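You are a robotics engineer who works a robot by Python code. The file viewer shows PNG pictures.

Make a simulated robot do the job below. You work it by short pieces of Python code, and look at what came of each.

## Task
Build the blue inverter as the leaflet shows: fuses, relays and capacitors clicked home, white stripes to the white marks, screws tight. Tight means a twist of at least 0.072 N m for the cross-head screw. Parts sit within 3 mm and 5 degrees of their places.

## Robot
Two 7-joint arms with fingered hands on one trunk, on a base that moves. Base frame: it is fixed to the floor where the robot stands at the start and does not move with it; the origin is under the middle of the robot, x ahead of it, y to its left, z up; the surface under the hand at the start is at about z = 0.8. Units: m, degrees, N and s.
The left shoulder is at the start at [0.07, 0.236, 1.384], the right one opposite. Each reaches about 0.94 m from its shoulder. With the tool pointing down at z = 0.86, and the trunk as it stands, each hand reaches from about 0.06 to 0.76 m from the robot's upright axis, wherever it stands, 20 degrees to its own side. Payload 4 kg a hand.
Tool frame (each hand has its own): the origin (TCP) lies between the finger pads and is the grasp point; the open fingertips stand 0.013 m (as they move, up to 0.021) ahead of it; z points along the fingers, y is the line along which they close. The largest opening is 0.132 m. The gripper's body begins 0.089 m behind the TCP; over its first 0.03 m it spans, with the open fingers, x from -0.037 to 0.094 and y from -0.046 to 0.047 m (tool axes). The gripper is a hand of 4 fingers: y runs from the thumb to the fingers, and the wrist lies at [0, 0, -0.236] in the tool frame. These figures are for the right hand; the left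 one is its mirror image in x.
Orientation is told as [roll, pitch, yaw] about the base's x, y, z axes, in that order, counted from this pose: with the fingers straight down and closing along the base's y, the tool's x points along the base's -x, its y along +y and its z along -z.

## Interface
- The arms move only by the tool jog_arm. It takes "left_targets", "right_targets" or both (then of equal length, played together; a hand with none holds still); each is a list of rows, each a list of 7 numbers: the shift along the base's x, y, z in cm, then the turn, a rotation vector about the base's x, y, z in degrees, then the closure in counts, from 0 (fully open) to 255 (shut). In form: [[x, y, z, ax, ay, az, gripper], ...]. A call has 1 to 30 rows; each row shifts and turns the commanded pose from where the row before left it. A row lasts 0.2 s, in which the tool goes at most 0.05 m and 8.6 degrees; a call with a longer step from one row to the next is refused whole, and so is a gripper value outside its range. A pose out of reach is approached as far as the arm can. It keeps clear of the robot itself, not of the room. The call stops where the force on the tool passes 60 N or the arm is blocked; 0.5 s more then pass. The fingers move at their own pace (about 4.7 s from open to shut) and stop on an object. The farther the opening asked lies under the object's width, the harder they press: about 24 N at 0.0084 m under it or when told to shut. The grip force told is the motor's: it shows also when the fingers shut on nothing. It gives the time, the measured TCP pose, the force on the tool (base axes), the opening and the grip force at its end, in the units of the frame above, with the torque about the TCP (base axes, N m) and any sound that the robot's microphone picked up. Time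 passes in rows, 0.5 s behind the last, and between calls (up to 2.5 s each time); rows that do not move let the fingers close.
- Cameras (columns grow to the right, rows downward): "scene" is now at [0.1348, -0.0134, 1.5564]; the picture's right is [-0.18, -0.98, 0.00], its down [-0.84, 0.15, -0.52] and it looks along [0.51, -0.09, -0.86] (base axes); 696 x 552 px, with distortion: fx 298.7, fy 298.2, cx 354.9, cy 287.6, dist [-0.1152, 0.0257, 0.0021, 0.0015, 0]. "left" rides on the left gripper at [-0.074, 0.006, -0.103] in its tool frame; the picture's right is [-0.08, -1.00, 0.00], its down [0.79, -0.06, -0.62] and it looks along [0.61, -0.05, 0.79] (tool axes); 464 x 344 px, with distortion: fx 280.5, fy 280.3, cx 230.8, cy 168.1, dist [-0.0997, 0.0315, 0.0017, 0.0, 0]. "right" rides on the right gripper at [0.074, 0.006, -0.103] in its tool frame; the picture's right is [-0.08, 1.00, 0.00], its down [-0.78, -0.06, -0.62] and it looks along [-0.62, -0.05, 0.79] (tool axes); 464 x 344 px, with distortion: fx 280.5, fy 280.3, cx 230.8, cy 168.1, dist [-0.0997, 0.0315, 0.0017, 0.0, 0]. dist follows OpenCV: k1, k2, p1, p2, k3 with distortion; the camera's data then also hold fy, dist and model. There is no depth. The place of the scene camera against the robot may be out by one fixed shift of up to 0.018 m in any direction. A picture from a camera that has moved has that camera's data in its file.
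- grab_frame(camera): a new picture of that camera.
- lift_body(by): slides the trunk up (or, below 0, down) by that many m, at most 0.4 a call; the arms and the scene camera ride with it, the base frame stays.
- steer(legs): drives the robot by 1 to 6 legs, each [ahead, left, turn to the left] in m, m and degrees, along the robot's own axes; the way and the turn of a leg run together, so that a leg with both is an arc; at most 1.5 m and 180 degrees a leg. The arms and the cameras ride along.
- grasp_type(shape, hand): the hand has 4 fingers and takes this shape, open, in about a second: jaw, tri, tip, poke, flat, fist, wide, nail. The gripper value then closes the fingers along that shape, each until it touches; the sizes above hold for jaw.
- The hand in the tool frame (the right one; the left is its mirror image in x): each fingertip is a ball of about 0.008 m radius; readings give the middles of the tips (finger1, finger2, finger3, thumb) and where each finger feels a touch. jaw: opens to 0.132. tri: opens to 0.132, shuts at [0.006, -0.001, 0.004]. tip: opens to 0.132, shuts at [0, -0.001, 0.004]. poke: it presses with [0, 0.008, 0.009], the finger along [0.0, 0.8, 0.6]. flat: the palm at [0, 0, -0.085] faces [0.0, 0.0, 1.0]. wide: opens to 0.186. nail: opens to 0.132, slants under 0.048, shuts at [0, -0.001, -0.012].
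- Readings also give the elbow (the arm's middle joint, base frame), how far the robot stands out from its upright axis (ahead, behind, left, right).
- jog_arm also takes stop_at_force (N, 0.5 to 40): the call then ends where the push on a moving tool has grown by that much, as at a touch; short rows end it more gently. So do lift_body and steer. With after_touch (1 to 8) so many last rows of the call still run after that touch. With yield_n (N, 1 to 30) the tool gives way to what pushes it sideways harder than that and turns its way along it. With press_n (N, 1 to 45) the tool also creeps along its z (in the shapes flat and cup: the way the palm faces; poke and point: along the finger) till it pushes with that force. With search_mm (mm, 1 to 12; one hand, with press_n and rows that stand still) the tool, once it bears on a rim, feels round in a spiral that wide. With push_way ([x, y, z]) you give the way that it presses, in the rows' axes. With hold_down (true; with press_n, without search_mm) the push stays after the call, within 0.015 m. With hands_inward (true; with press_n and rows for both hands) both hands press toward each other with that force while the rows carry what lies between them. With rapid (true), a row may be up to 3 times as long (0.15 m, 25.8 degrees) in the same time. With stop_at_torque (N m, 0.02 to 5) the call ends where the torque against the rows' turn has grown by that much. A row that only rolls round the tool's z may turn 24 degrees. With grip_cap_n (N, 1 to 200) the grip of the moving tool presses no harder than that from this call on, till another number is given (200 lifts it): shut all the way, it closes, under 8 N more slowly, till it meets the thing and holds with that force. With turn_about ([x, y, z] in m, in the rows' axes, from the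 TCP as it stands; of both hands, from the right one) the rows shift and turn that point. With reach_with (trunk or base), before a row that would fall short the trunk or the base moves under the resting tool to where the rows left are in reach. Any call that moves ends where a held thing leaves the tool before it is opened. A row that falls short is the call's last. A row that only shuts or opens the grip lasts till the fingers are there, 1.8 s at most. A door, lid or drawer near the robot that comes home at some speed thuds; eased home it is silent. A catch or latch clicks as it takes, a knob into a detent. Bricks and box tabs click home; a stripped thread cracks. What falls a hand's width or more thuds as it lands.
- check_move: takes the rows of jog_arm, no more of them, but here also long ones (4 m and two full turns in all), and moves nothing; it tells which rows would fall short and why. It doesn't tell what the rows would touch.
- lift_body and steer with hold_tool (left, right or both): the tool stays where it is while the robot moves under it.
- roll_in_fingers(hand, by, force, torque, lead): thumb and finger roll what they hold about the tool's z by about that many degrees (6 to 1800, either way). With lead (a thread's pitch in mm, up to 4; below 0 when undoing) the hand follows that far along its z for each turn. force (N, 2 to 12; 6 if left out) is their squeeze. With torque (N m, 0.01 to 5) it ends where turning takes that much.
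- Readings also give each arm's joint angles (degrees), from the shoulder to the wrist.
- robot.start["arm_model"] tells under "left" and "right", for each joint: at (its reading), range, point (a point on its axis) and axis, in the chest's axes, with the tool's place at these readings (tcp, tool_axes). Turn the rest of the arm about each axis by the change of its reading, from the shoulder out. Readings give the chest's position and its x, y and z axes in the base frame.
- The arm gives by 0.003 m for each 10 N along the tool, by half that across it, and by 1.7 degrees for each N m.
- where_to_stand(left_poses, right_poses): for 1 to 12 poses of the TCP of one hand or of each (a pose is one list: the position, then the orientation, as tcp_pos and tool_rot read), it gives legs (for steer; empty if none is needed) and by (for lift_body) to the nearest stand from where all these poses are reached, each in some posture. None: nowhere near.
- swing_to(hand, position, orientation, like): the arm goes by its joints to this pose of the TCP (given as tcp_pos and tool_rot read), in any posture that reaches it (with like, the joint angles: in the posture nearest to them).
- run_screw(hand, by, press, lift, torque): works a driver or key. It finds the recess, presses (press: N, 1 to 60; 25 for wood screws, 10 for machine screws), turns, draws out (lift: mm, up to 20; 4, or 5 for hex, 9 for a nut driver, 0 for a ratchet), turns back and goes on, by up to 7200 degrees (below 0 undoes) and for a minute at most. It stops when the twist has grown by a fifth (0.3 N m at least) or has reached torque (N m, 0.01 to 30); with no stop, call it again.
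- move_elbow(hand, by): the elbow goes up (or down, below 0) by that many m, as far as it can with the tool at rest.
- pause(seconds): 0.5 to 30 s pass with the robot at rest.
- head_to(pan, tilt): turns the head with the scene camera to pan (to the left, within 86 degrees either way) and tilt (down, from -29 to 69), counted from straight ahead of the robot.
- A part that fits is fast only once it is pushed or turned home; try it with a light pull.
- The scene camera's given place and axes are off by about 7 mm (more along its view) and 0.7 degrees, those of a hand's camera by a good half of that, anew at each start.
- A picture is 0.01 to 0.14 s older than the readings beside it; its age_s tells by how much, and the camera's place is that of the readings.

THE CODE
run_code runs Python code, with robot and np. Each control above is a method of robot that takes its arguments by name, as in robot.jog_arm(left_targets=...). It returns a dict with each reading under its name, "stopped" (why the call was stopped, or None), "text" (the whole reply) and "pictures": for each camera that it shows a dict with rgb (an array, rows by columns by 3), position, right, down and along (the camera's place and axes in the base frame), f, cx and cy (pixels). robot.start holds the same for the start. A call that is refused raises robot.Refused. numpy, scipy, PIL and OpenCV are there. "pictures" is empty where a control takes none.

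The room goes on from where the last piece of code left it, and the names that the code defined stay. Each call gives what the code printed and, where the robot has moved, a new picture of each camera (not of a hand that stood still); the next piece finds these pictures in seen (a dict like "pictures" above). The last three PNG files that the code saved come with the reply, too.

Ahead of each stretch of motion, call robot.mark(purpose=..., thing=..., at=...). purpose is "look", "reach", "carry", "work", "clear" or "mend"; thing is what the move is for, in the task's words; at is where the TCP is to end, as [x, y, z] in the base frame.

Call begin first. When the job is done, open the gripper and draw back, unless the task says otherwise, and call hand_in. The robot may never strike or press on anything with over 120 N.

Request:
begin()

```text
The code runs in /workdir/runs/start0.
time: 0.0
left_tcp_pos: [0.4208, 0.4659, 1.0667]
left_tool_rot: [0.0, 0.1, 0.0]
left_force: [-0.1, -0.2, -0.2]
left_ft_torque: [-0.01, -0.01, 0.0]
left_opening: 0.1318
left_grip_force: 0.0
left_shape: jaw
left_fingertips: [[-0.0238, 0.0734, 0.0054], [0.0009, 0.0732, 0.0053], [0.023, 0.0736, 0.005], [-0.0006, -0.0756, 0.0043]]
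left_joint angles: [-27.8, 117.8, 6.8, 113.6, -58.7, 13.2, -144.1]
left_elbow: [0.1752, 0.541, 1.5152]
right_tcp_pos: [0.4787, -0.2884, 1.128]
right_tool_rot: [-0.2, 0.1, 0.0]
right_force: [-0.3, 0.5, -0.1]
right_ft_torque: [0.0, -0.01, -0.05]
right_opening: 0.1319
right_grip_force: 0.1
right_shape: jaw
right_fingertips: [[0.0232, 0.0739, 0.0055], [0.0004, 0.0744, 0.0049], [-0.0229, 0.0743, 0.0049], [-0.0008, -0.075, 0.0034]]
right_joint angles: [-42.2, 138.2, 34.5, 116.9, -57.8, 21.5, 64.4]
right_elbow: [0.2718, -0.4539, 1.5666]
trunk travel left (down, up): [-0.863, 0.077]
robot x, y, heading: [-0.001, -0.0016, -0.3]
stands out: [0.531, 0.288, 0.624, 0.536]
chest position: [0.0049, 0.0013, 1.3825]
chest axes: [[1.0, 0.0, -0.0029], [0.0, 1.0, -0.0006], [0.0029, 0.0006, 1.0]]
head pan, tilt: [-10.2, 58.8]
at 0 s; pictures: scene, right, left
```

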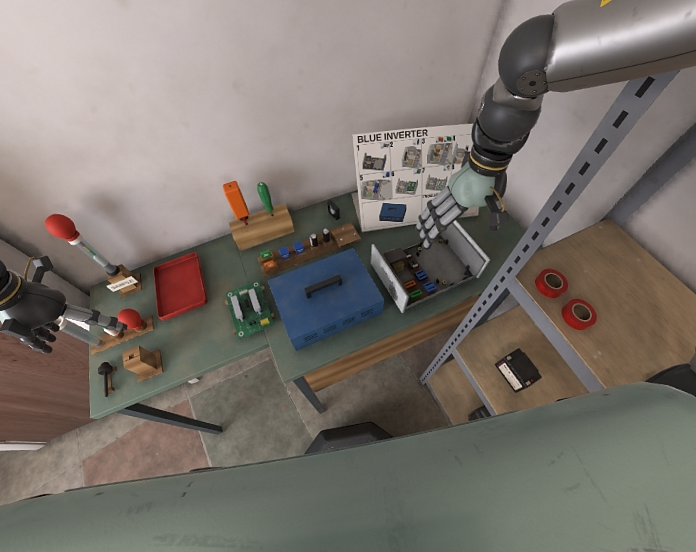

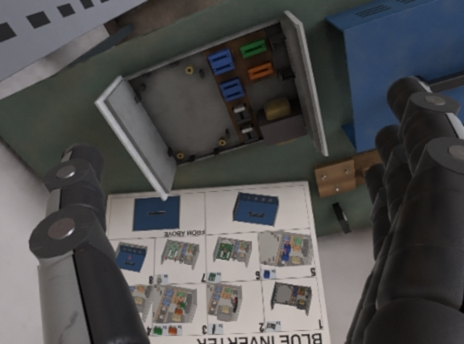

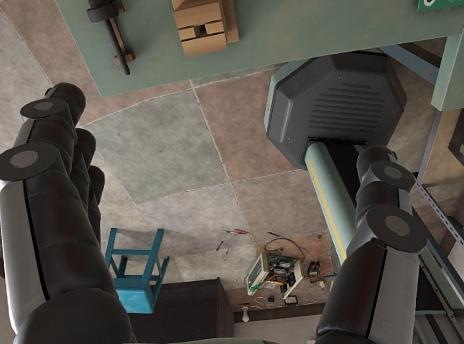

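```python
import cv2, numpy as np
from PIL import Image
print(robot.start.keys())
P=robot.start['pictures']
for k,v in P.items():
    print(k,{a:(b if a!='rgb' else b.shape) for a,b in v.items()})
print(robot.start['arm_model'])
def crop(pic,x0,y0,x1,y1,s,name):
    im=pic['rgb'] if isinstance(pic,dict) else pic
    c=im[y0:y1,x0:x1]
    c=cv2.resize(c,None,fx=s,fy=s,interpolation=cv2.INTER_CUBIC)
    Image.fromarray(c).save(name)
crop(P['scene'],340,110,500,240,7,'a.png')
crop(P['scene'],210,170,400,360,6,'b.png')
crop(np.ascontiguousarray(P['right']['rgb'][::-1,::-1]),100,0,400,344,3.5,'c.png')
```

```text
dict_keys(['stopped', 'text', 'time', 'left_tcp_pos', 'left_tool_rot', 'left_force', 'left_ft_torque', 'left_opening', 'left_grip_force', 'left_shape', 'left_fingertips', 'left_joint angles', 'left_elbow', 'right_tcp_pos', 'right_tool_rot', 'right_force', 'right_ft_torque', 'right_opening', 'right_grip_force', 'right_shape', 'right_fingertips', 'right_joint angles', 'right_elbow', 'trunk travel left (down, up)', 'robot x, y, heading', 'stands out', 'chest position', 'chest axes', 'head pan, tilt', 'pictures', 'arm_model'])
scene {'position': array([ 0.1348, -0.0134,  1.5564]), 'right': array([-0.1773, -0.9841,  0.0012]), 'down': array([-0.8437,  0.1514, -0.5151]), 'along': array([ 0.5067, -0.0923, -0.8572]), 'f': 298.7, 'cx': 354.9, 'cy': 287.6, 'fy': 298.2, 'dist': array([-0.1152,  0.0257,  0.0021,  0.0015,  0.    ]), 'model': 'radial', 'age_s': 0.041, 'rgb': (552, 696, 3)}
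right {'position': array([ 0.4061, -0.2811,  1.2326]), 'right': array([ 8.040e-02,  9.968e-01, -8.000e-04]), 'down': array([ 0.7852, -0.0629,  0.616 ]), 'along': array([ 0.6139, -0.0501, -0.7878]), 'f': 280.5, 'cx': 230.8, 'cy': 168.1, 'fy': 280.3, 'dist': array([-0.0997,  0.0315,  0.0017,  0.    ,  0.    ]), 'model': 'radial', 'age_s': 0.042, 'rgb': (344, 464, 3)}
left {'position': array([0.4956, 0.4725, 1.1693]), 'right': array([ 0.0779, -0.997 ,  0.0019]), 'down': array([-0.7846, -0.0601,  0.6172]), 'along': array([-0.6152, -0.0496, -0.7868]), 'f': 280.5, 'cx': 230.8, 'cy': 168.1, 'fy': 280.3, 'dist': array([-0.0997,  0.0315,  0.0017,  0.    ,  0.    ]), 'model': 'radial', 'age_s': 0.035, 'rgb': (344, 464, 3)}
{'left': {'at': [-27.78, 117.78, 6.85, 113.6, -58.74, 13.24, -144.1], 'range': [[-66.0, 170.0], [-23.0, 147.0], [-147.0, 147.0], [2.0, 144.0], [-84.0, 84.0], [-115.0, 115.0], [-172.0, 172.0]], 'point': [[0.0659, 0.1614, 0.0006], [0.0659, 0.2346, 0.0006], [0.0884, 0.3268, 0.0437], [0.1701, 0.5401, 0.1328], [0.4022, 0.4514, -0.0005], [0.4131, 0.466, -0.0768], [0.4134, 0.4661, -0.1318]], 'axis': [[0.0, -1.0, -0.0006], [0.8861, 0.0003, -0.4635], [-0.216, -0.8845, -0.4136], [-0.3015, 0.4633, -0.8333], [-0.5698, -0.7883, -0.2321], [-0.8099, 0.5865, -0.0036], [-0.0048, -0.0005, 1.0]], 'slides': [False, False, False, False, False, False, False], 'tcp': [0.4142, 0.4661, -0.3132], 'tool_axes': [[-1.0, 0.0001, -0.0048], [0.0001, 1.0, 0.0005], [0.0048, 0.0005, -1.0]]}, 'right': {'at': [-42.21, 138.21, 34.49, 116.95, -57.82, 21.48, 64.38], 'range': [[-66.0, 170.0], [-23.0, 147.0], [-147.0, 147.0], [2.0, 144.0], [-84.0, 84.0], [-115.0, 115.0], [-172.0, 172.0]], 'point': [[0.0659, -0.1631, 0.0004], [0.0659, -0.2364, 0.0003], [0.118, -0.3059, 0.058], [0.2665, -0.4547, 0.184], [0.4454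, -0.2772, 0.0576], [0.4716, -0.2897, -0.0153], [0.4719, -0.2896, -0.0703]], 'axis': [[0.0, -1.0, -0.0006], [-0.7427, -0.0004, 0.6697], [0.4993, -0.6668, 0.5533], [-0.0528, 0.614, 0.7875], [0.837, -0.4029, 0.3702], [0.4329, 0.9014, 0.0024], [0.0049, 0.0003, -1.0]], 'slides': [False, False, False, False, False, False, False], 'tcp': [0.4728, -0.2896, -0.2517], 'tool_axes': [[-1.0, 0.0005, -0.0049], [0.0005, 1.0, 0.0003], [0.0049, 0.0003, -1.0]]}}
at 0 s; pictures: a.png, b.png, c.png
```

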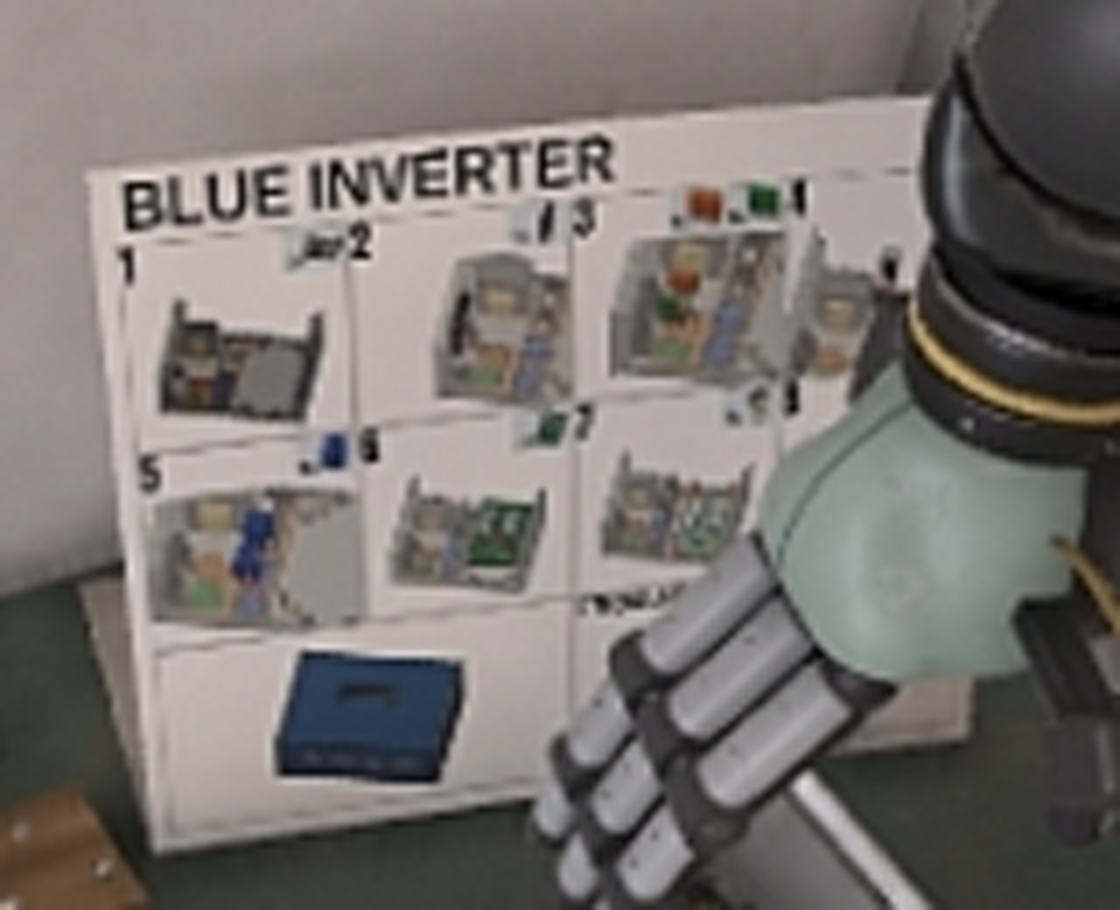

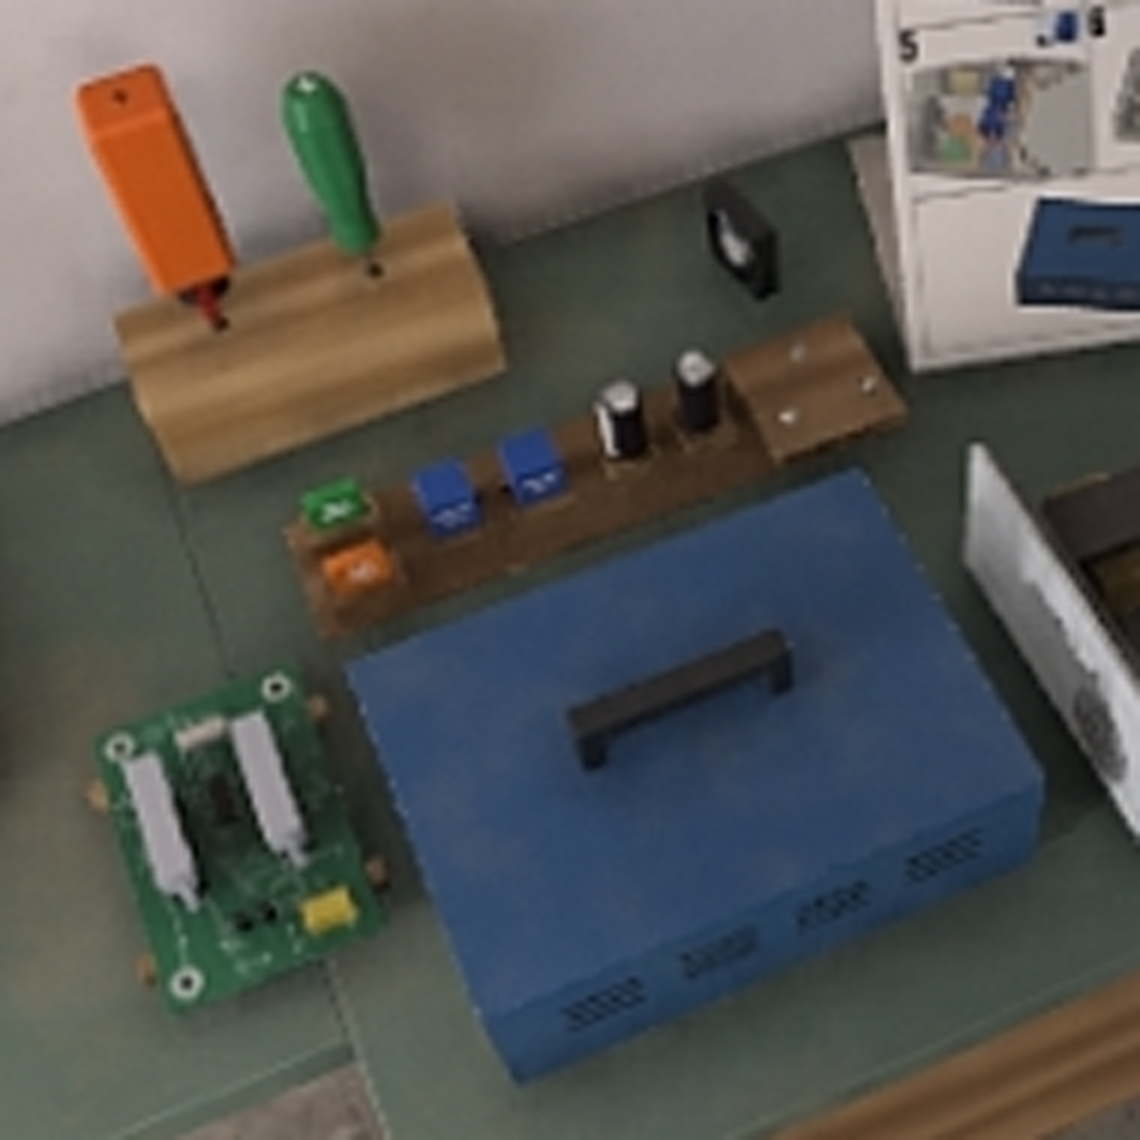

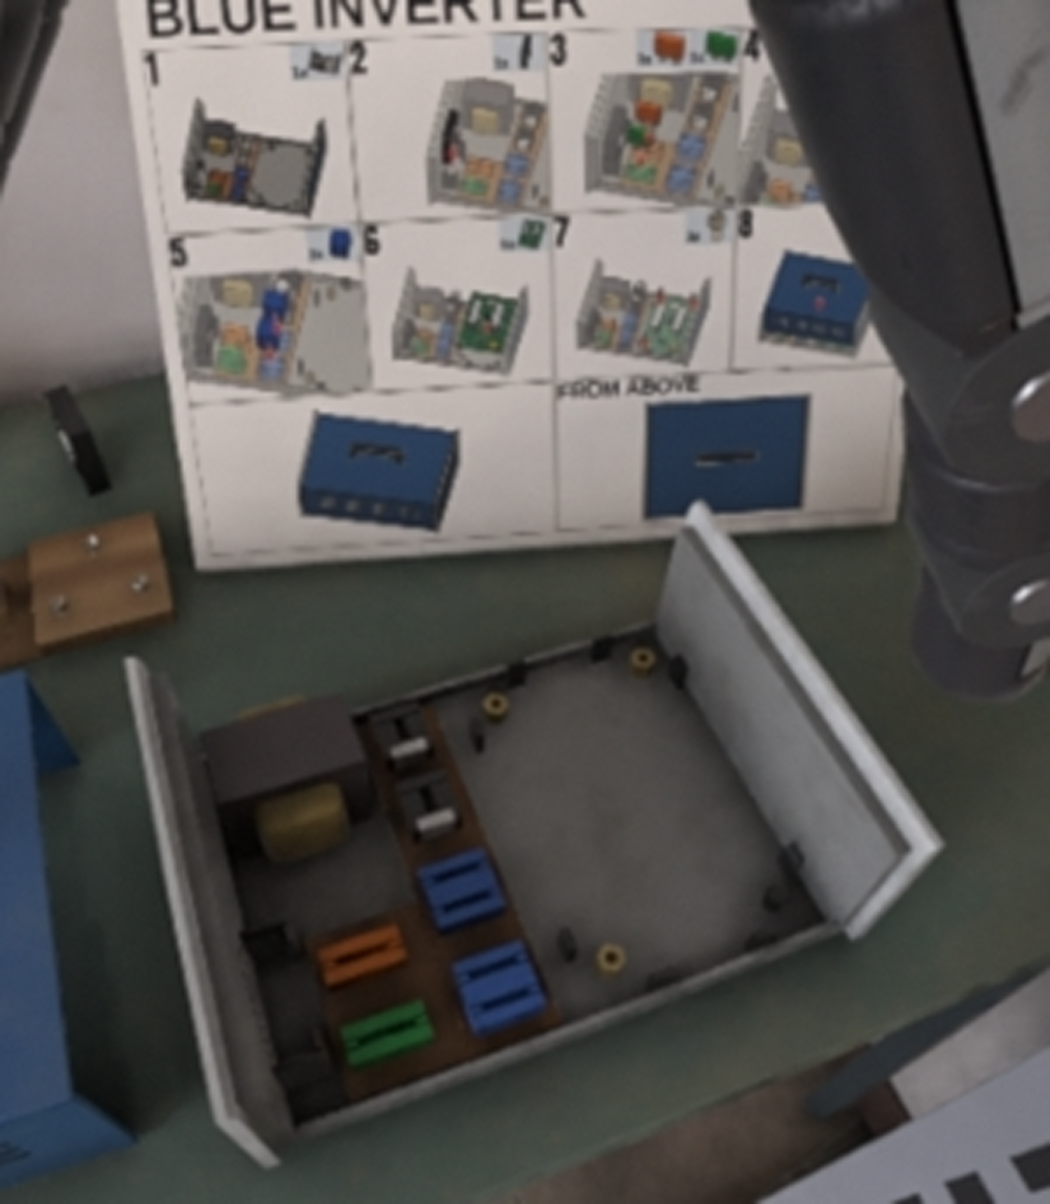

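```python
from scipy.spatial.transform import Rotation as Rot
import time, pickle
def K(p): return np.array([[p['f'],0,p['cx']],[0,p['fy'],p['cy']],[0,0,1.]])
def Rc(p):
    M=np.stack([p['right'],p['down'],p['along']],1); u,s,vt=np.linalg.svd(M); return u@vt
def ray(p,u,v):
    n=cv2.undistortPointsIter(np.array([[[u,v]]],float),K(p),np.array(p['dist'],float),None,None,(3,50,1e-9))[0,0]
    d=Rc(p)@np.array([n[0],n[1],1]); return d/np.linalg.norm(d)
def onz(p,u,v,z):
    d=ray(p,u,v); o=np.array(p['position']); return o+d*(z-o[2])/d[2]
def proj(p,X):
    X=np.atleast_2d(np.array(X,float)); c=(X-p['position'])@Rc(p)
    x=c[:,0]/c[:,2]; y=c[:,1]/c[:,2]; k1,k2,p1,p2,k3=p['dist']; r2=x*x+y*y; rad=1+k1*r2+k2*r2*r2+k3*r2**3
    xd=x*rad+2*p1*x*y+p2*(r2+2*x*x); yd=y*rad+p1*(r2+2*y*y)+2*p2*x*y
    return np.stack([p['f']*xd+p['cx'],p['fy']*yd+p['cy']],1)
def tri(obs):
    A=np.zeros((3,3));b=np.zeros(3)
    for p,u,v in obs:
        d=ray(p,u,v);M=np.eye(3)-np.outer(d,d);A+=M;b+=M@p['position']
    X=np.linalg.solve(A,b)
    return X,[np.round(proj(p,X)[0]-[u,v],1) for p,u,v in obs]
def ortho(p,z,x0,x1,y0,y1,res,name=None,grid=0.02):
    xs=np.arange(x1,x0,-res); ys=np.arange(y1,y0,-res)
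    Y,X=np.meshgrid(ys,xs); pts=np.stack([X.ravel(),Y.ravel(),np.full(X.size,z)],1)
    uv=proj(p,pts).reshape(len(xs),len(ys),2).astype(np.float32)
    im=cv2.remap(p['rgb'],uv[...,0],uv[...,1],cv2.INTER_CUBIC)
    if grid:
        for gx in np.arange(np.ceil(x0/grid)*grid,x1,grid):
            r=int(round((x1-gx)/res)); cv2.line(im,(0,r),(8,r),(255,255,0),1); cv2.putText(im,'%.3f'%gx,(10,r+4),0,0.4,(255,255,0),1)
            for gy in np.arange(np.ceil(y0/grid)*grid,y1,grid):
                c=int(round((y1-gy)/res)); cv2.circle(im,(c,r),1,(255,255,0),-1)
        for gy in np.arange(np.ceil(y0/grid)*grid,y1,grid):
            c=int(round((y1-gy)/res)); cv2.putText(im,'%.2f'%gy,(c-16,12),0,0.4,(255,255,0),1)
    if name: Image.fromarray(im).save(name)
    return im
t=time.time()
r=robot.grab_frame(camera='scene'); print(r.keys(), r['text'][:300], time.time()-t)
def grab(cam,n=6):
    ims=[]
    for i in range(n):
        r=robot.grab_frame(camera=cam); p=r['pictures'][cam]; ims.append(p['rgb'].astype(float))
    p=dict(p); p['rgb']=np.clip(np.mean(ims,0)+.5,0,255).astype(np.uint8); p['sd']=np.std(ims,0).mean(); return p
S0=grab('scene'); R0=grab('right'); L0=grab('left')
print(S0['sd'],R0['sd'],L0['sd'],S0['position'],R0['position'])
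ortho(S0,0.8,0.25,0.85,-0.55,0.35,0.0007,'a.png',0.05)
crop(S0,0,150,300,450,4,'b.png')
```

```text
dict_keys(['stopped', 'text', 'taken', 'pictures']) taken 1.2699744701385498
0.6633087598050764 2.5635348627900743 3.7169073989764523 [ 0.1348 -0.0134  1.5564] [ 0.4061 -0.2811  1.2326]
at 0 s; pictures: a.png, b.png
```

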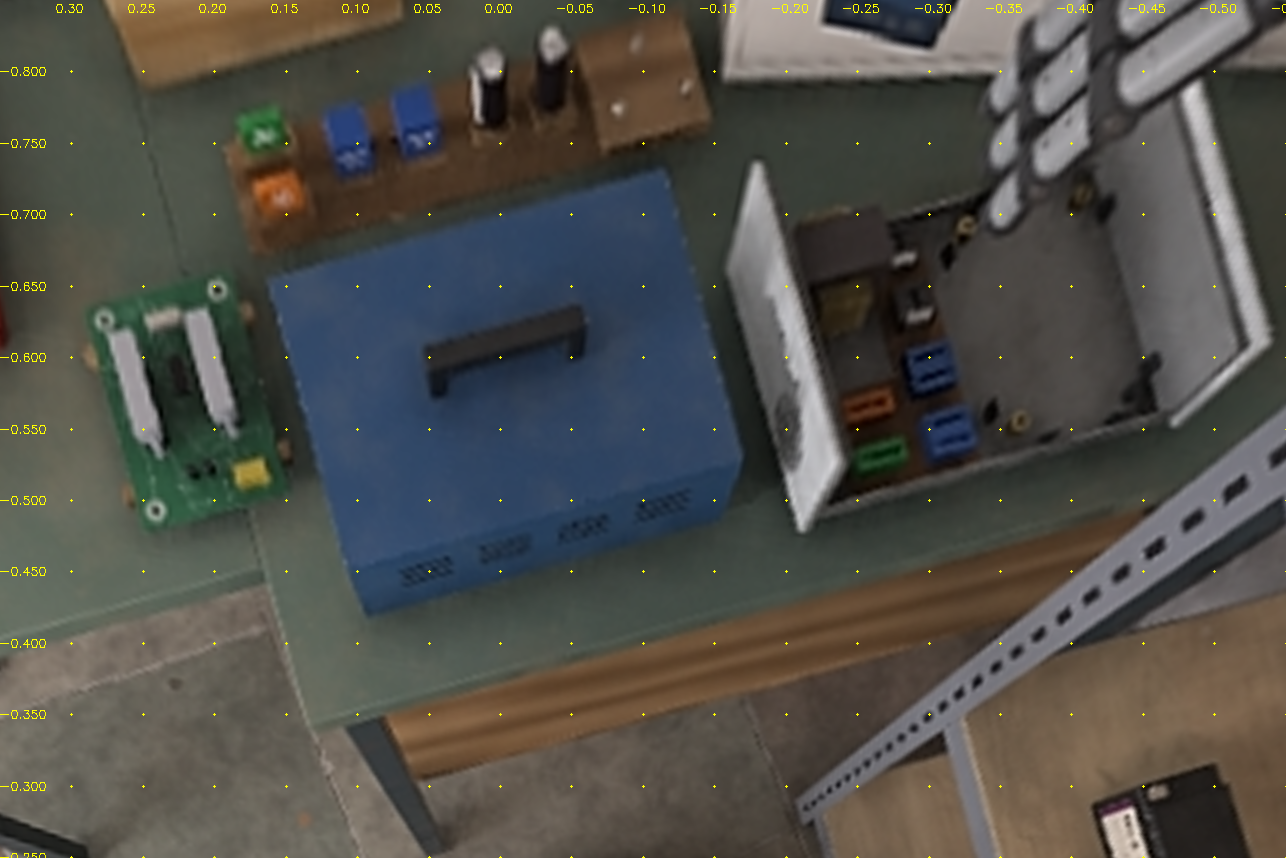

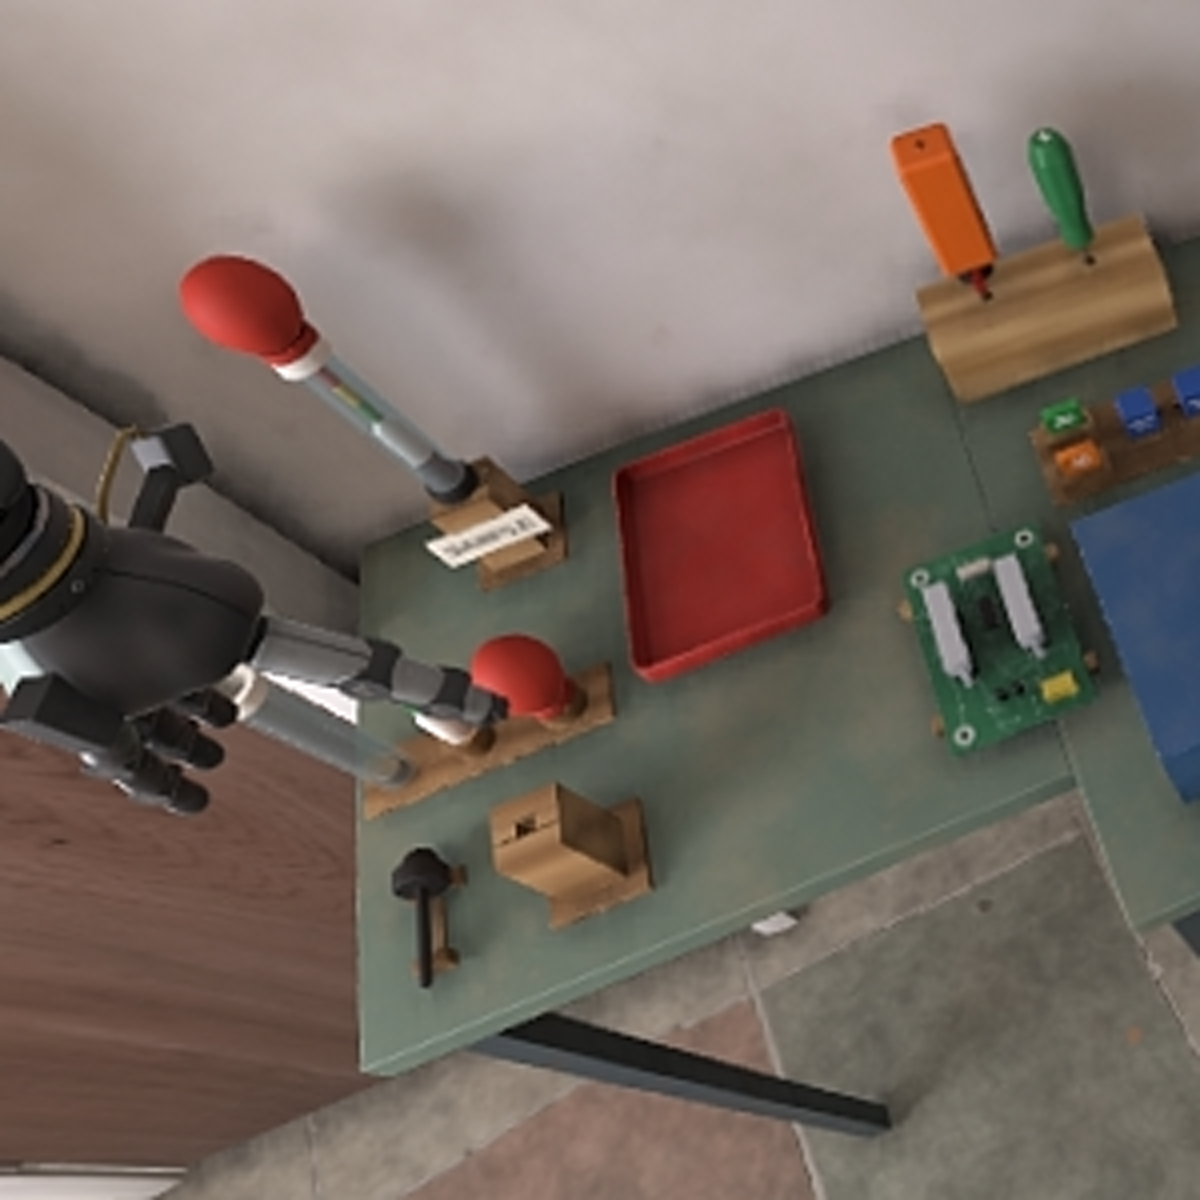

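```python
def cropg(pic,x0,y0,x1,y1,s,name,step=10,pts=None,gamma=1.0,flip=False,lines=None):
    im=pic['rgb'] if isinstance(pic,dict) else pic
    M=np.array([[s,0,-x0*s],[0,s,-y0*s]],float)
    if flip: M=np.array([[-s,0,x1*s],[0,-s,y1*s]],float)
    W,H=int((x1-x0)*s),int((y1-y0)*s)
    c=cv2.warpAffine(im,M,(W,H),flags=cv2.INTER_CUBIC)
    if gamma!=1: c=(255*(c/255.)**gamma).astype(np.uint8)
    f=lambda u,v:(int(round(M[0,0]*u+M[0,2])),int(round(M[1,1]*v+M[1,2])))
    if step:
      for u in range(int(np.ceil(x0/step)*step),int(x1),step):
        a=f(u,0)[0]; cv2.line(c,(a,0),(a,8),(255,255,0),1); cv2.putText(c,str(u),(a-12,20),0,0.4,(255,255,0),1)
        for v in range(int(np.ceil(y0/step)*step),int(y1),step): cv2.circle(c,f(u,v),1,(255,255,0),-1)
      for v in range(int(np.ceil(y0/step)*step),int(y1),step):
        b=f(0,v)[1]; cv2.line(c,(0,b),(8,b),(255,255,0),1); cv2.putText(c,str(v),(10,b+4),0,0.4,(255,255,0),1)
    if pts is not None:
        for u,v in pts: cv2.drawMarker(c,f(u,v),(255,0,255),cv2.MARKER_CROSS,12,1)
    if lines is not None:
        for L in lines:
            for a,b in zip(L[:-1],L[1:]): cv2.line(c,f(*a),f(*b),(0,255,255),1,cv2.LINE_AA)
    if name: Image.fromarray(c).save(name)
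    return c
print('post foot',onz(S0,423,382,0))
for z in (0.8,1.0,1.2,1.4): print(z,proj(S0,[*onz(S0,423,382,0)[:2],z]))
R0=grab('right',16)
cropg(R0,85,0,385,240,4.5,'a.png',20,gamma=0.7,flip=True)
cropg(S0,320,190,500,320,7,'b.png',10,gamma=0.7)
cropg(S0,400,0,696,440,3,'c.png',20,gamma=0.8)
```

```text
post foot [ 0.43125999 -0.42650101  0.        ]
0.8 [[478.64892576 314.6141951 ]]
1.0 [[509.03953269 276.42777916]]
1.2 [[556.78164278 214.4725642 ]]
1.4 [[643.4921559  100.17919055]]
at 0 s; pictures: a.png, b.png, c.png
```

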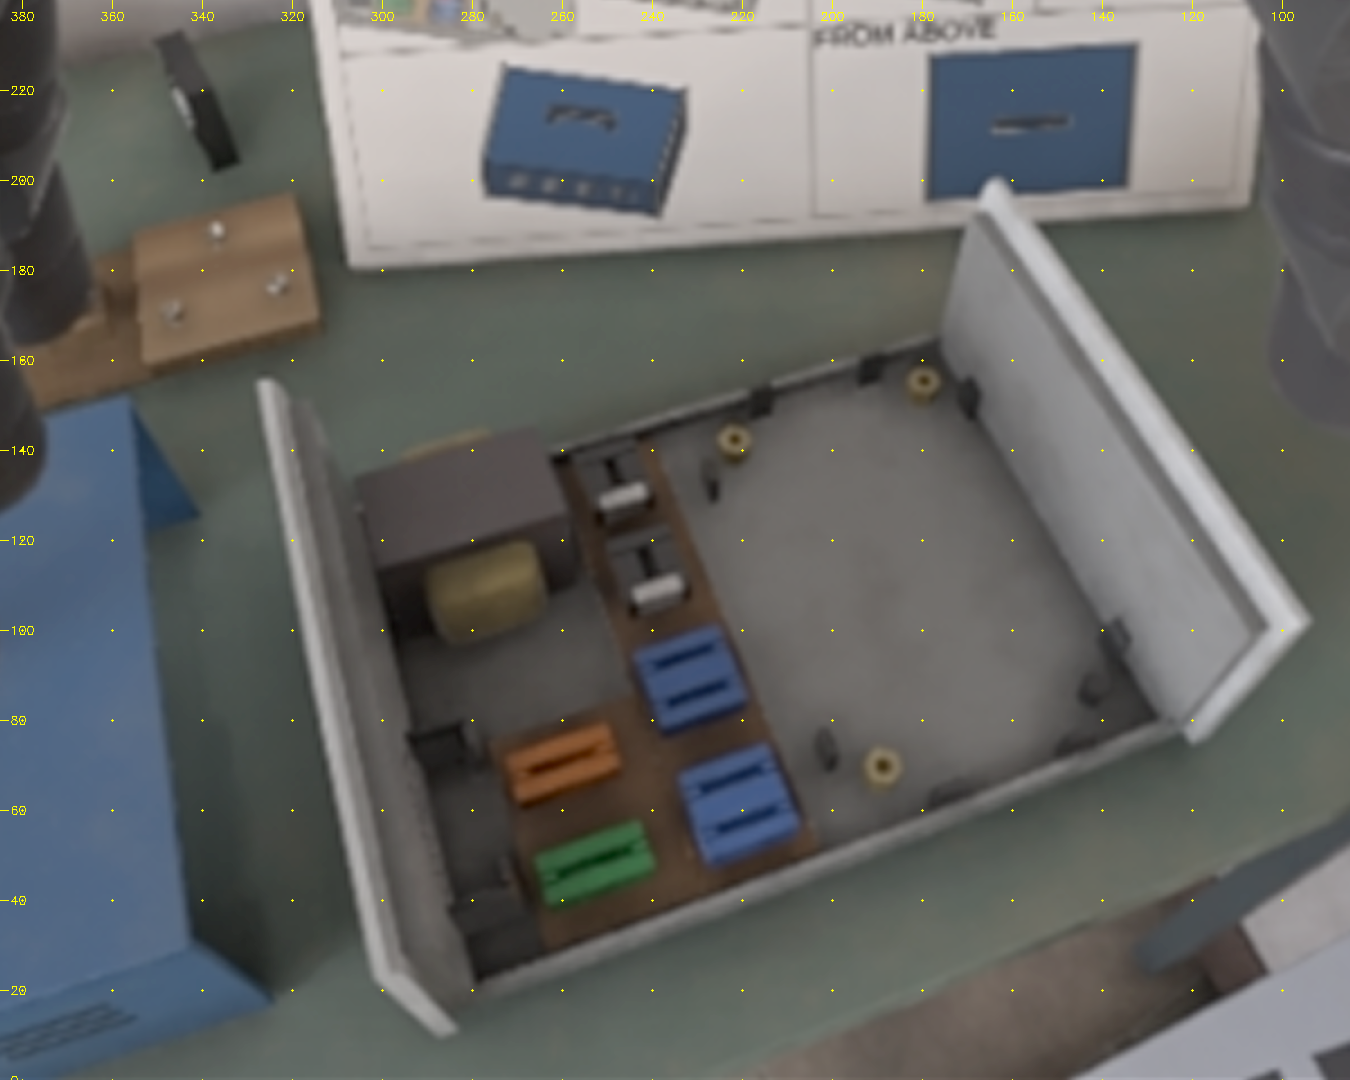

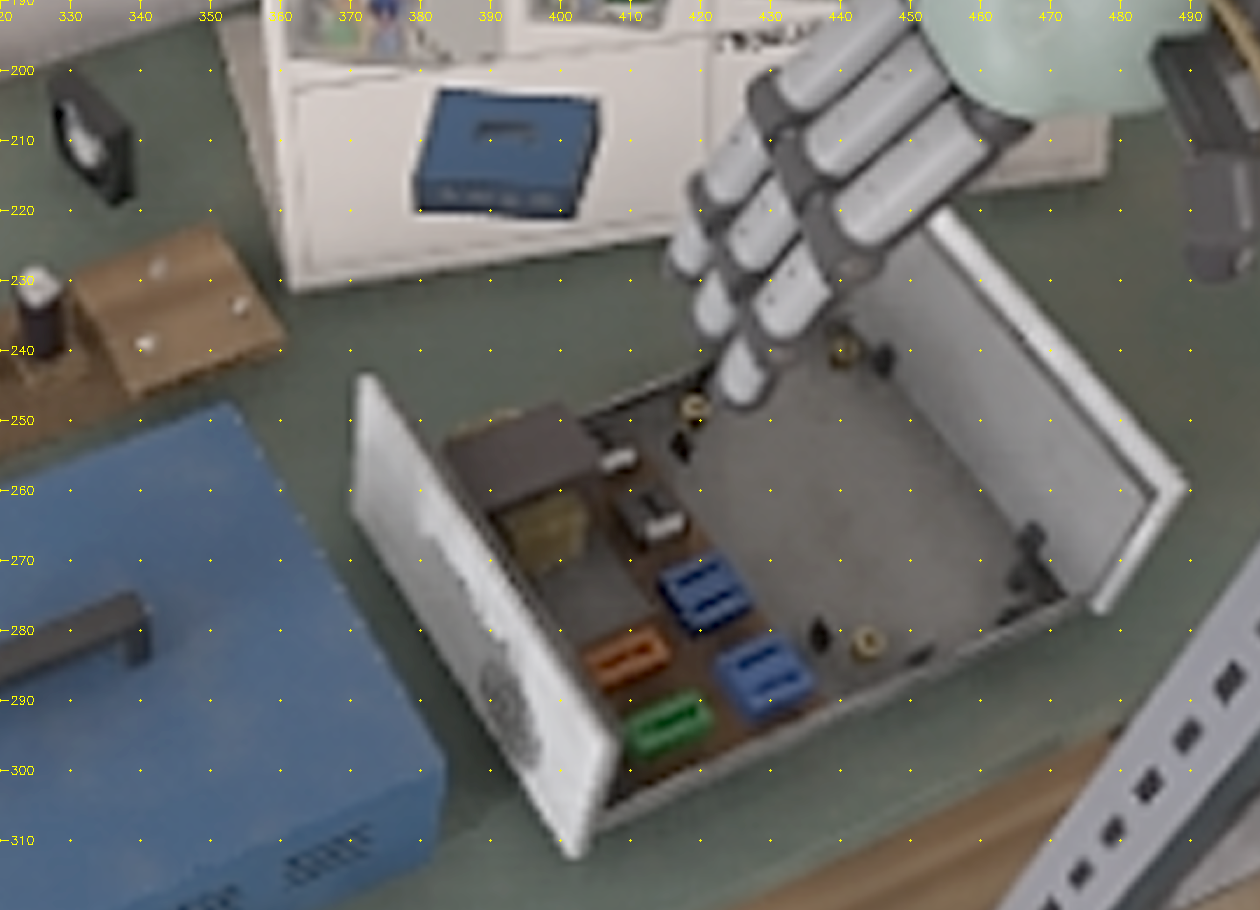

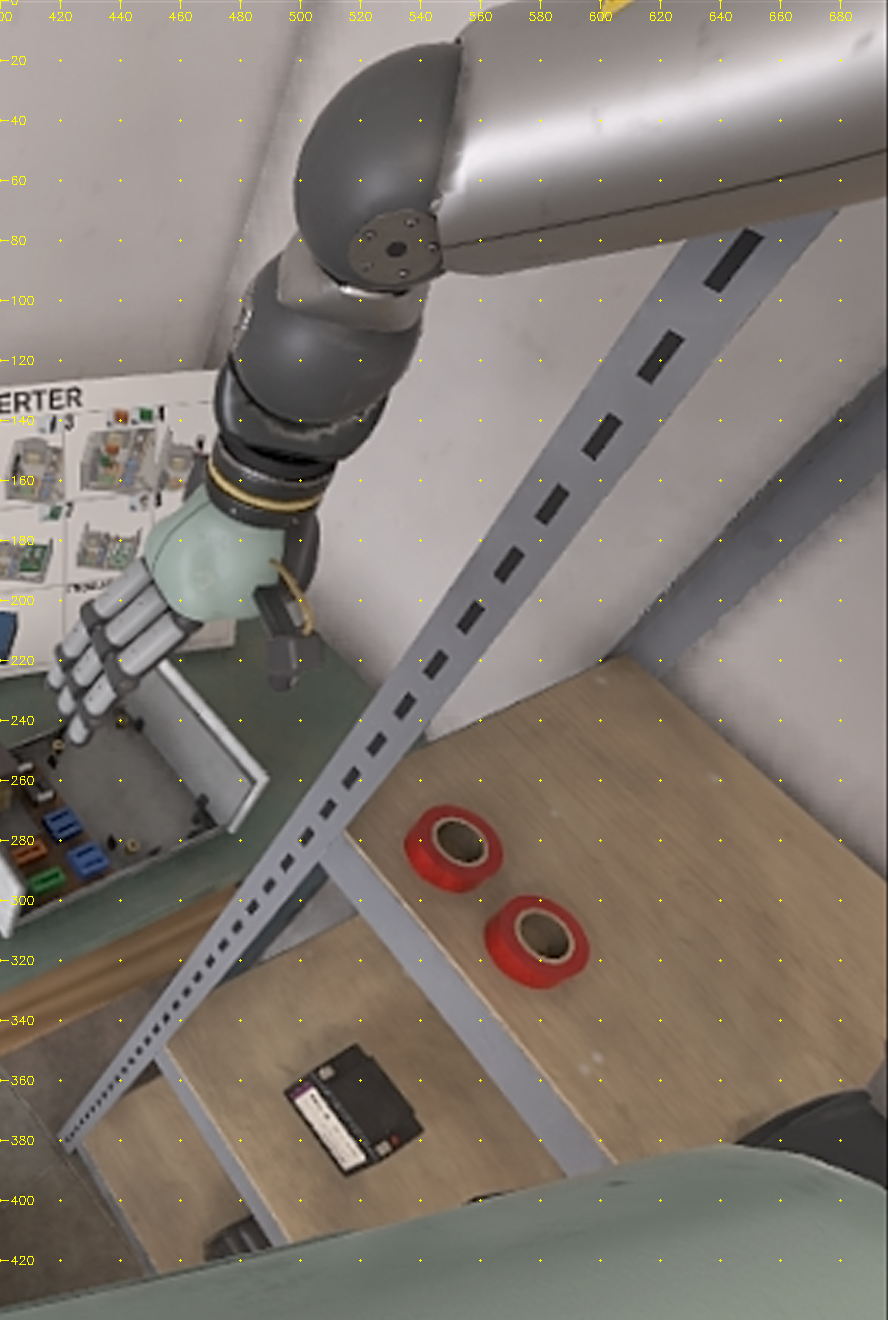

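```python
np.set_printoptions(precision=4,suppress=True,linewidth=160)
fa=lambda a,b:(385-a/4.5,240-b/4.5)
fb=lambda a,b:(320+a/7,190+b/7)
pairs={'so_nl':((883,766),(868,642)),'so_fl':((735,440),(694,406)),'so_fr':((924,381),(843,348)),
'org':((563,757),(627,657)),'grn':((594,862),(670,720)),'rel_f':((692,675),(706,590)),'rel_n':((739,802),(766,672)),
'wm_f':((623,495),(617,459)),'wm_n':((657,590),(665,523)),'scr1':((174,311),(146,343)),'scr2':((217,231),(158,267)),'scr3':((278,286),(240,305)),
'leaf_bl':((350,268),(291,292)),'leaf_br':((1250,205),(1105,178)),'wl_top_far':((267,381),(366,375)),'wl_top_near':((385,980),(607,745)),'wl_bot_near':((447,1033),(575,857)),
'wr_top_near':((1308,622),(1187,484)),'wr_bot_near':((1195,742),(1101,612)),'lid_fr':((131,397),(230,402)),'lid_nr':((190,942),(443,762)),'blk_fr':((292,194),(213,227)),'blk_nr':((321,318),(286,338)),
'fan_nb':((227,169),(123,203))}
for k,(a,b) in pairs.items():
    X,e=tri([(R0,*fa(*a)),(S0,*fb(*b))]); print(k,X,e)
ortho(L0,0.0,-0.6,0.7,-0.7,0.7,0.0013,'a.png',0.1)
cropg(L0,230,0,464,220,5,'b.png',20,gamma=0.7)
cropg(S0,80,330,460,480,3.5,'c.png',20,gamma=0.7)
```

```text
so_nl [ 0.5371 -0.3515  0.8286] [array([1.2, 1.2]), array([0.7, 0.5])]
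so_fl [ 0.6732 -0.3178  0.8205] [array([0.7, 2. ]), array([0.5, 1.1])]
so_fr [ 0.696  -0.3971  0.8188] [array([0.7, 1.9]), array([0.4, 1. ])]
org [ 0.5482 -0.2494  0.8283] [array([0.6, 1. ]), array([0.4, 0.5])]
grn [ 0.5138 -0.2578  0.8318] [array([1. , 1.5]), array([0.6, 0.6])]
rel_f [ 0.5756 -0.293   0.8247] [array([0.9, 1.5]), array([0.6, 0.7])]
rel_n [ 0.5293 -0.3039  0.8304] [array([1.2, 1.5]), array([0.7, 0.6])]
wm_f [ 0.648  -0.2735  0.8254] [array([0.5, 1.5]), array([0.4, 0.8])]
wm_n [ 0.6061 -0.2829  0.8317] [array([1.1, 2.1]), array([0.7, 1.1])]
scr1 [ 0.7642 -0.0816  0.8085] [array([0.1, 1. ]), array([0.1, 0.6])]
scr2 [ 0.8093 -0.0942  0.8096] [array([0. , 0.9]), array([0. , 0.6])]
scr3 [ 0.7729 -0.1277  0.8134] [array([0.1, 1.9]), array([0.2, 1.2])]
leaf_bl [ 0.7903 -0.1553  0.8001] [array([0.1, 1.1]), array([0.1, 0.6])]
leaf_br [ 0.8577 -0.6288  0.7323] [array([-0.2,  1. ]), array([-0.1,  0.7])]
wl_top_far [ 0.6586 -0.1591  0.8952] [array([0.2, 1.3]), array([0.1, 0.7])]
wl_top_near [ 0.4711 -0.2094  0.9005] [array([1.4, 2.3]), array([0.8, 0.8])]
wl_bot_near [ 0.4713 -0.2102  0.8098] [array([1. , 1.5]), array([0.6, 0.6])]
wr_top_near [ 0.5318 -0.4544  0.9254] [array([1.4, 0.3]), array([0.6, 0.1])]
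wr_bot_near [ 0.5325 -0.4534  0.8334] [array([1.4, 0.6]), array([0.7, 0.2])]
lid_fr [ 0.6688 -0.1048  0.8769] [array([0.2, 1.3]), array([0.1, 0.7])]
lid_nr [ 0.4866 -0.1532  0.8795] [array([0.7, 1.5]), array([0.4, 0.6])]
blk_fr [ 0.8343 -0.1249  0.8052] [array([-0. ,  0.9]), array([0. , 0.5])]
blk_nr [ 0.7575 -0.1466  0.8059] [array([0.1, 1.2]), array([0.1, 0.7])]
fan_nb [ 0.8684 -0.0852  0.7929] [array([-0. ,  1.3]), array([0. , 0.8])]
at 0 s; pictures: a.png, b.png, c.png
```

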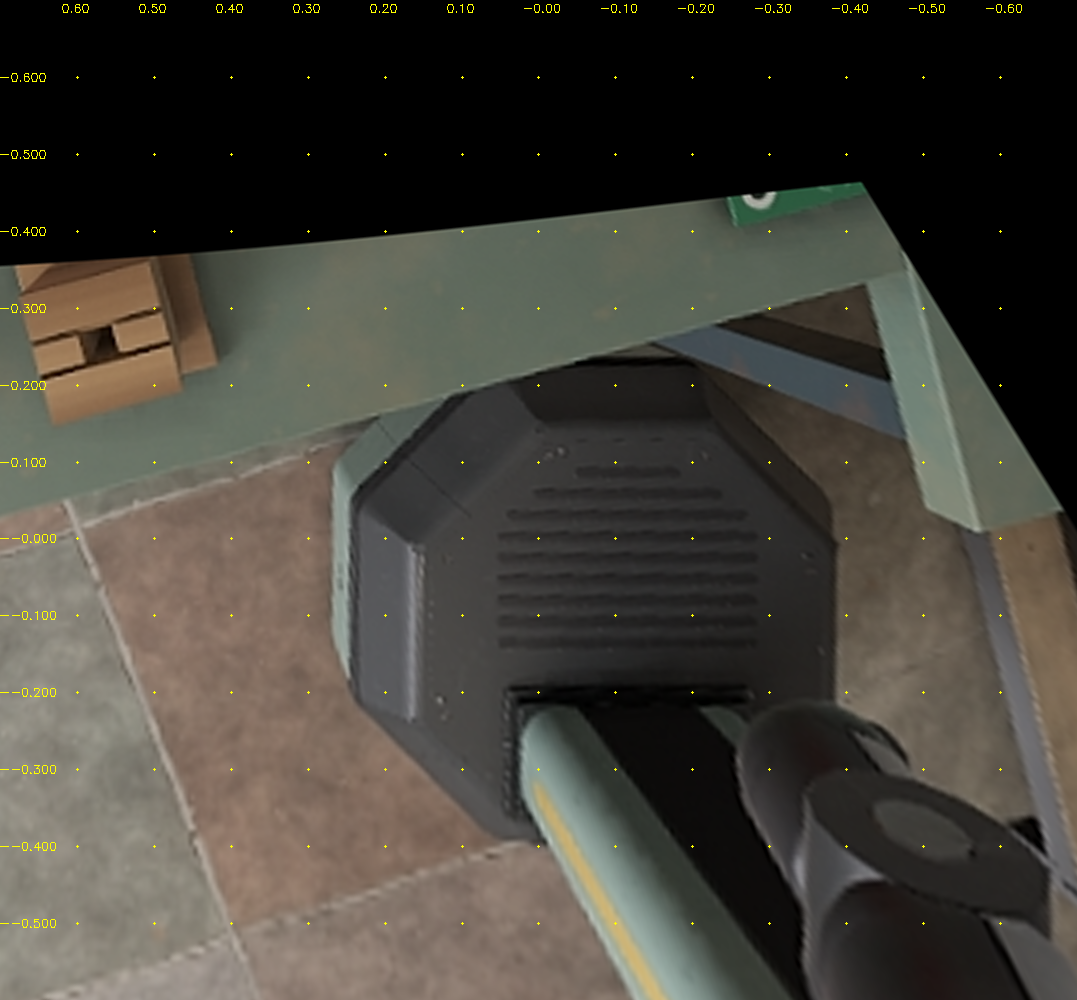

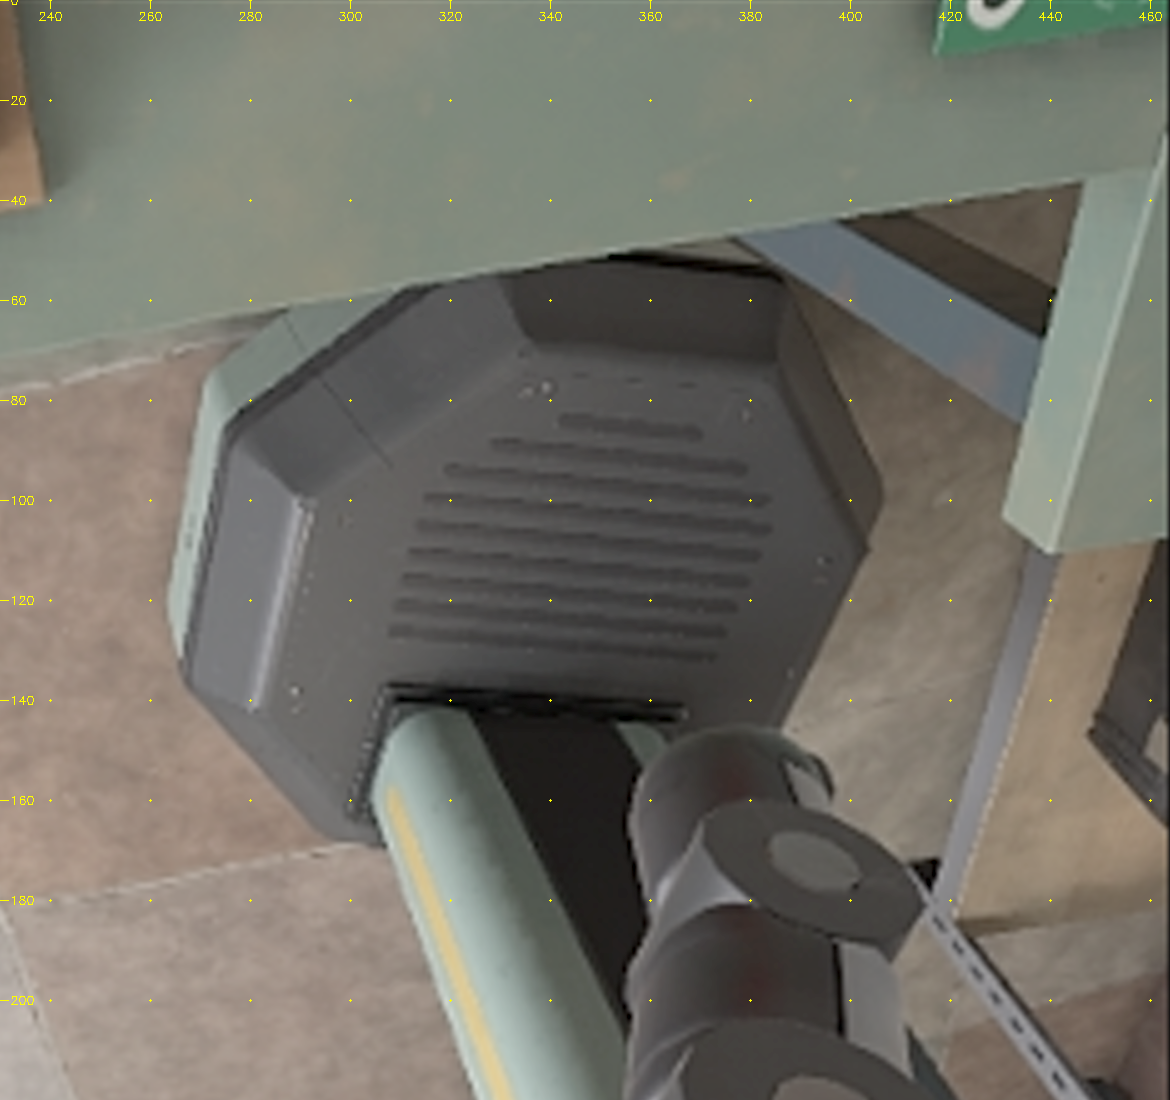

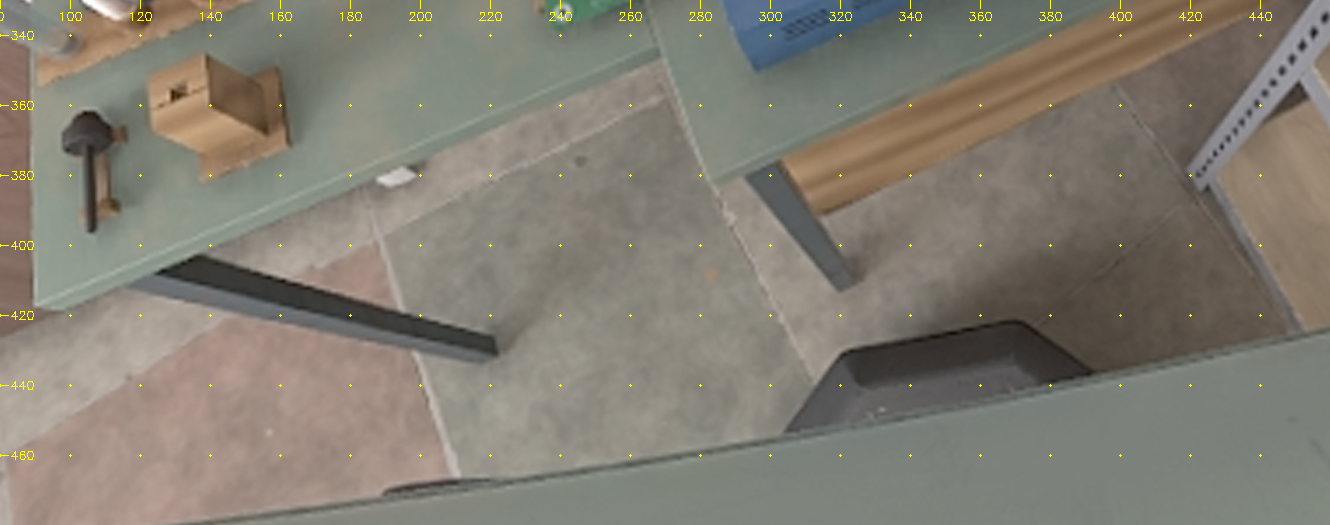

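```python
for n,uv in dict(legL=(319.5,413),legR=(325.5,411),legRb=(323,402),leg2=(221,432),post0=(421,381),post1=(424,385),shelf_edge=(450,424)).items(): print(n,onz(S0,*uv,0))
print('table corner',onz(S0,285,381,0.8),onz(S0,440,330,0.8), onz(L0,440,110,0.8))
print('wall base',onz(S0,210,241,0.8),onz(S0,352,193,0.8),onz(S0,525,227,0.8),onz(S0,500,203,0.8))
print('post2',onz(L0,414,177,0))
AM=robot.start['arm_model']
def fk(h,q,full=False):
    m=AM[h]; Rr=np.eye(3); t=np.zeros(3); pts=[];axs=[]
    for i in range(7):
        p=np.array(m['point'][i]); a=np.array(m['axis'][i]); a=a/np.linalg.norm(a)
        pts.append(Rr@p+t); axs.append(Rr@a)
        Ri=Rot.from_rotvec(a*np.radians(q[i]-m['at'][i])).as_matrix()
        t=Rr@(p-Ri@p)+t; Rr=Rr@Ri
    tcp=Rr@np.array(m['tcp'])+t; Rt=Rr@np.array(m['tool_axes']).T
    return (tcp,Rt,np.array(pts),np.array(axs)) if full else (tcp,Rt)
R00=np.diag([-1.,1,-1])
def Rt(rpy): return Rot.from_euler('xyz',rpy,degrees=True).as_matrix()@R00
def rpy(Rm): return Rot.from_matrix(Rm@R00.T).as_euler('xyz',degrees=True)
poses=[[0.885,-0.085,0.84,0,0,104.5],[0.71,0.14,0.83,0,0,14.5],[0.78,-0.03,0.84,0,0,14.5],[0.53,-0.22,0.85,0,0,104.5],[0.70,-0.40,1.0,0,0,14.5],[0.54,-0.35,1.0,0,0,14.5],[0.56,0.22,0.84,0,0,14.5],[0.82,0.19,1.08,0,0,14.5],[0.81,-0.09,1.0,0,0,14.5]]
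print(robot.where_to_stand(right_poses=poses)['text'])
print(robot.where_to_stand(left_poses=poses)['text'])
```

```text
legL [0.375  0.1194 0.    ]
legR [0.3795 0.0888 0.    ]
legRb [0.4247 0.0952 0.    ]
leg2 [0.3598 0.6111 0.    ]
post0 [ 0.4383 -0.4177  0.    ]
post1 [ 0.4153 -0.4273  0.    ]
shelf_edge [ 0.2059 -0.5004  0.    ]
table corner [0.3425 0.1276 0.8   ] [ 0.4068 -0.3009  0.8   ] [0.3428 0.143  0.8   ]
wall base [0.8503 0.3548 0.8   ] [ 0.9878 -0.1569  0.8   ] [ 0.7232 -0.7306  0.8   ] [ 0.8501 -0.6923  0.8   ]
post2 [-0.4017 -0.6413  0.    ]
legs: [[0.075, 0.0, 0.0], [0.0, 0.0, 60.0]]
by: -0.1
legs: [[0.15, -0.15, 0.0], [0.0, 0.0, -30.0]]
by: -0.2
at 0 s; pictures: scene
```

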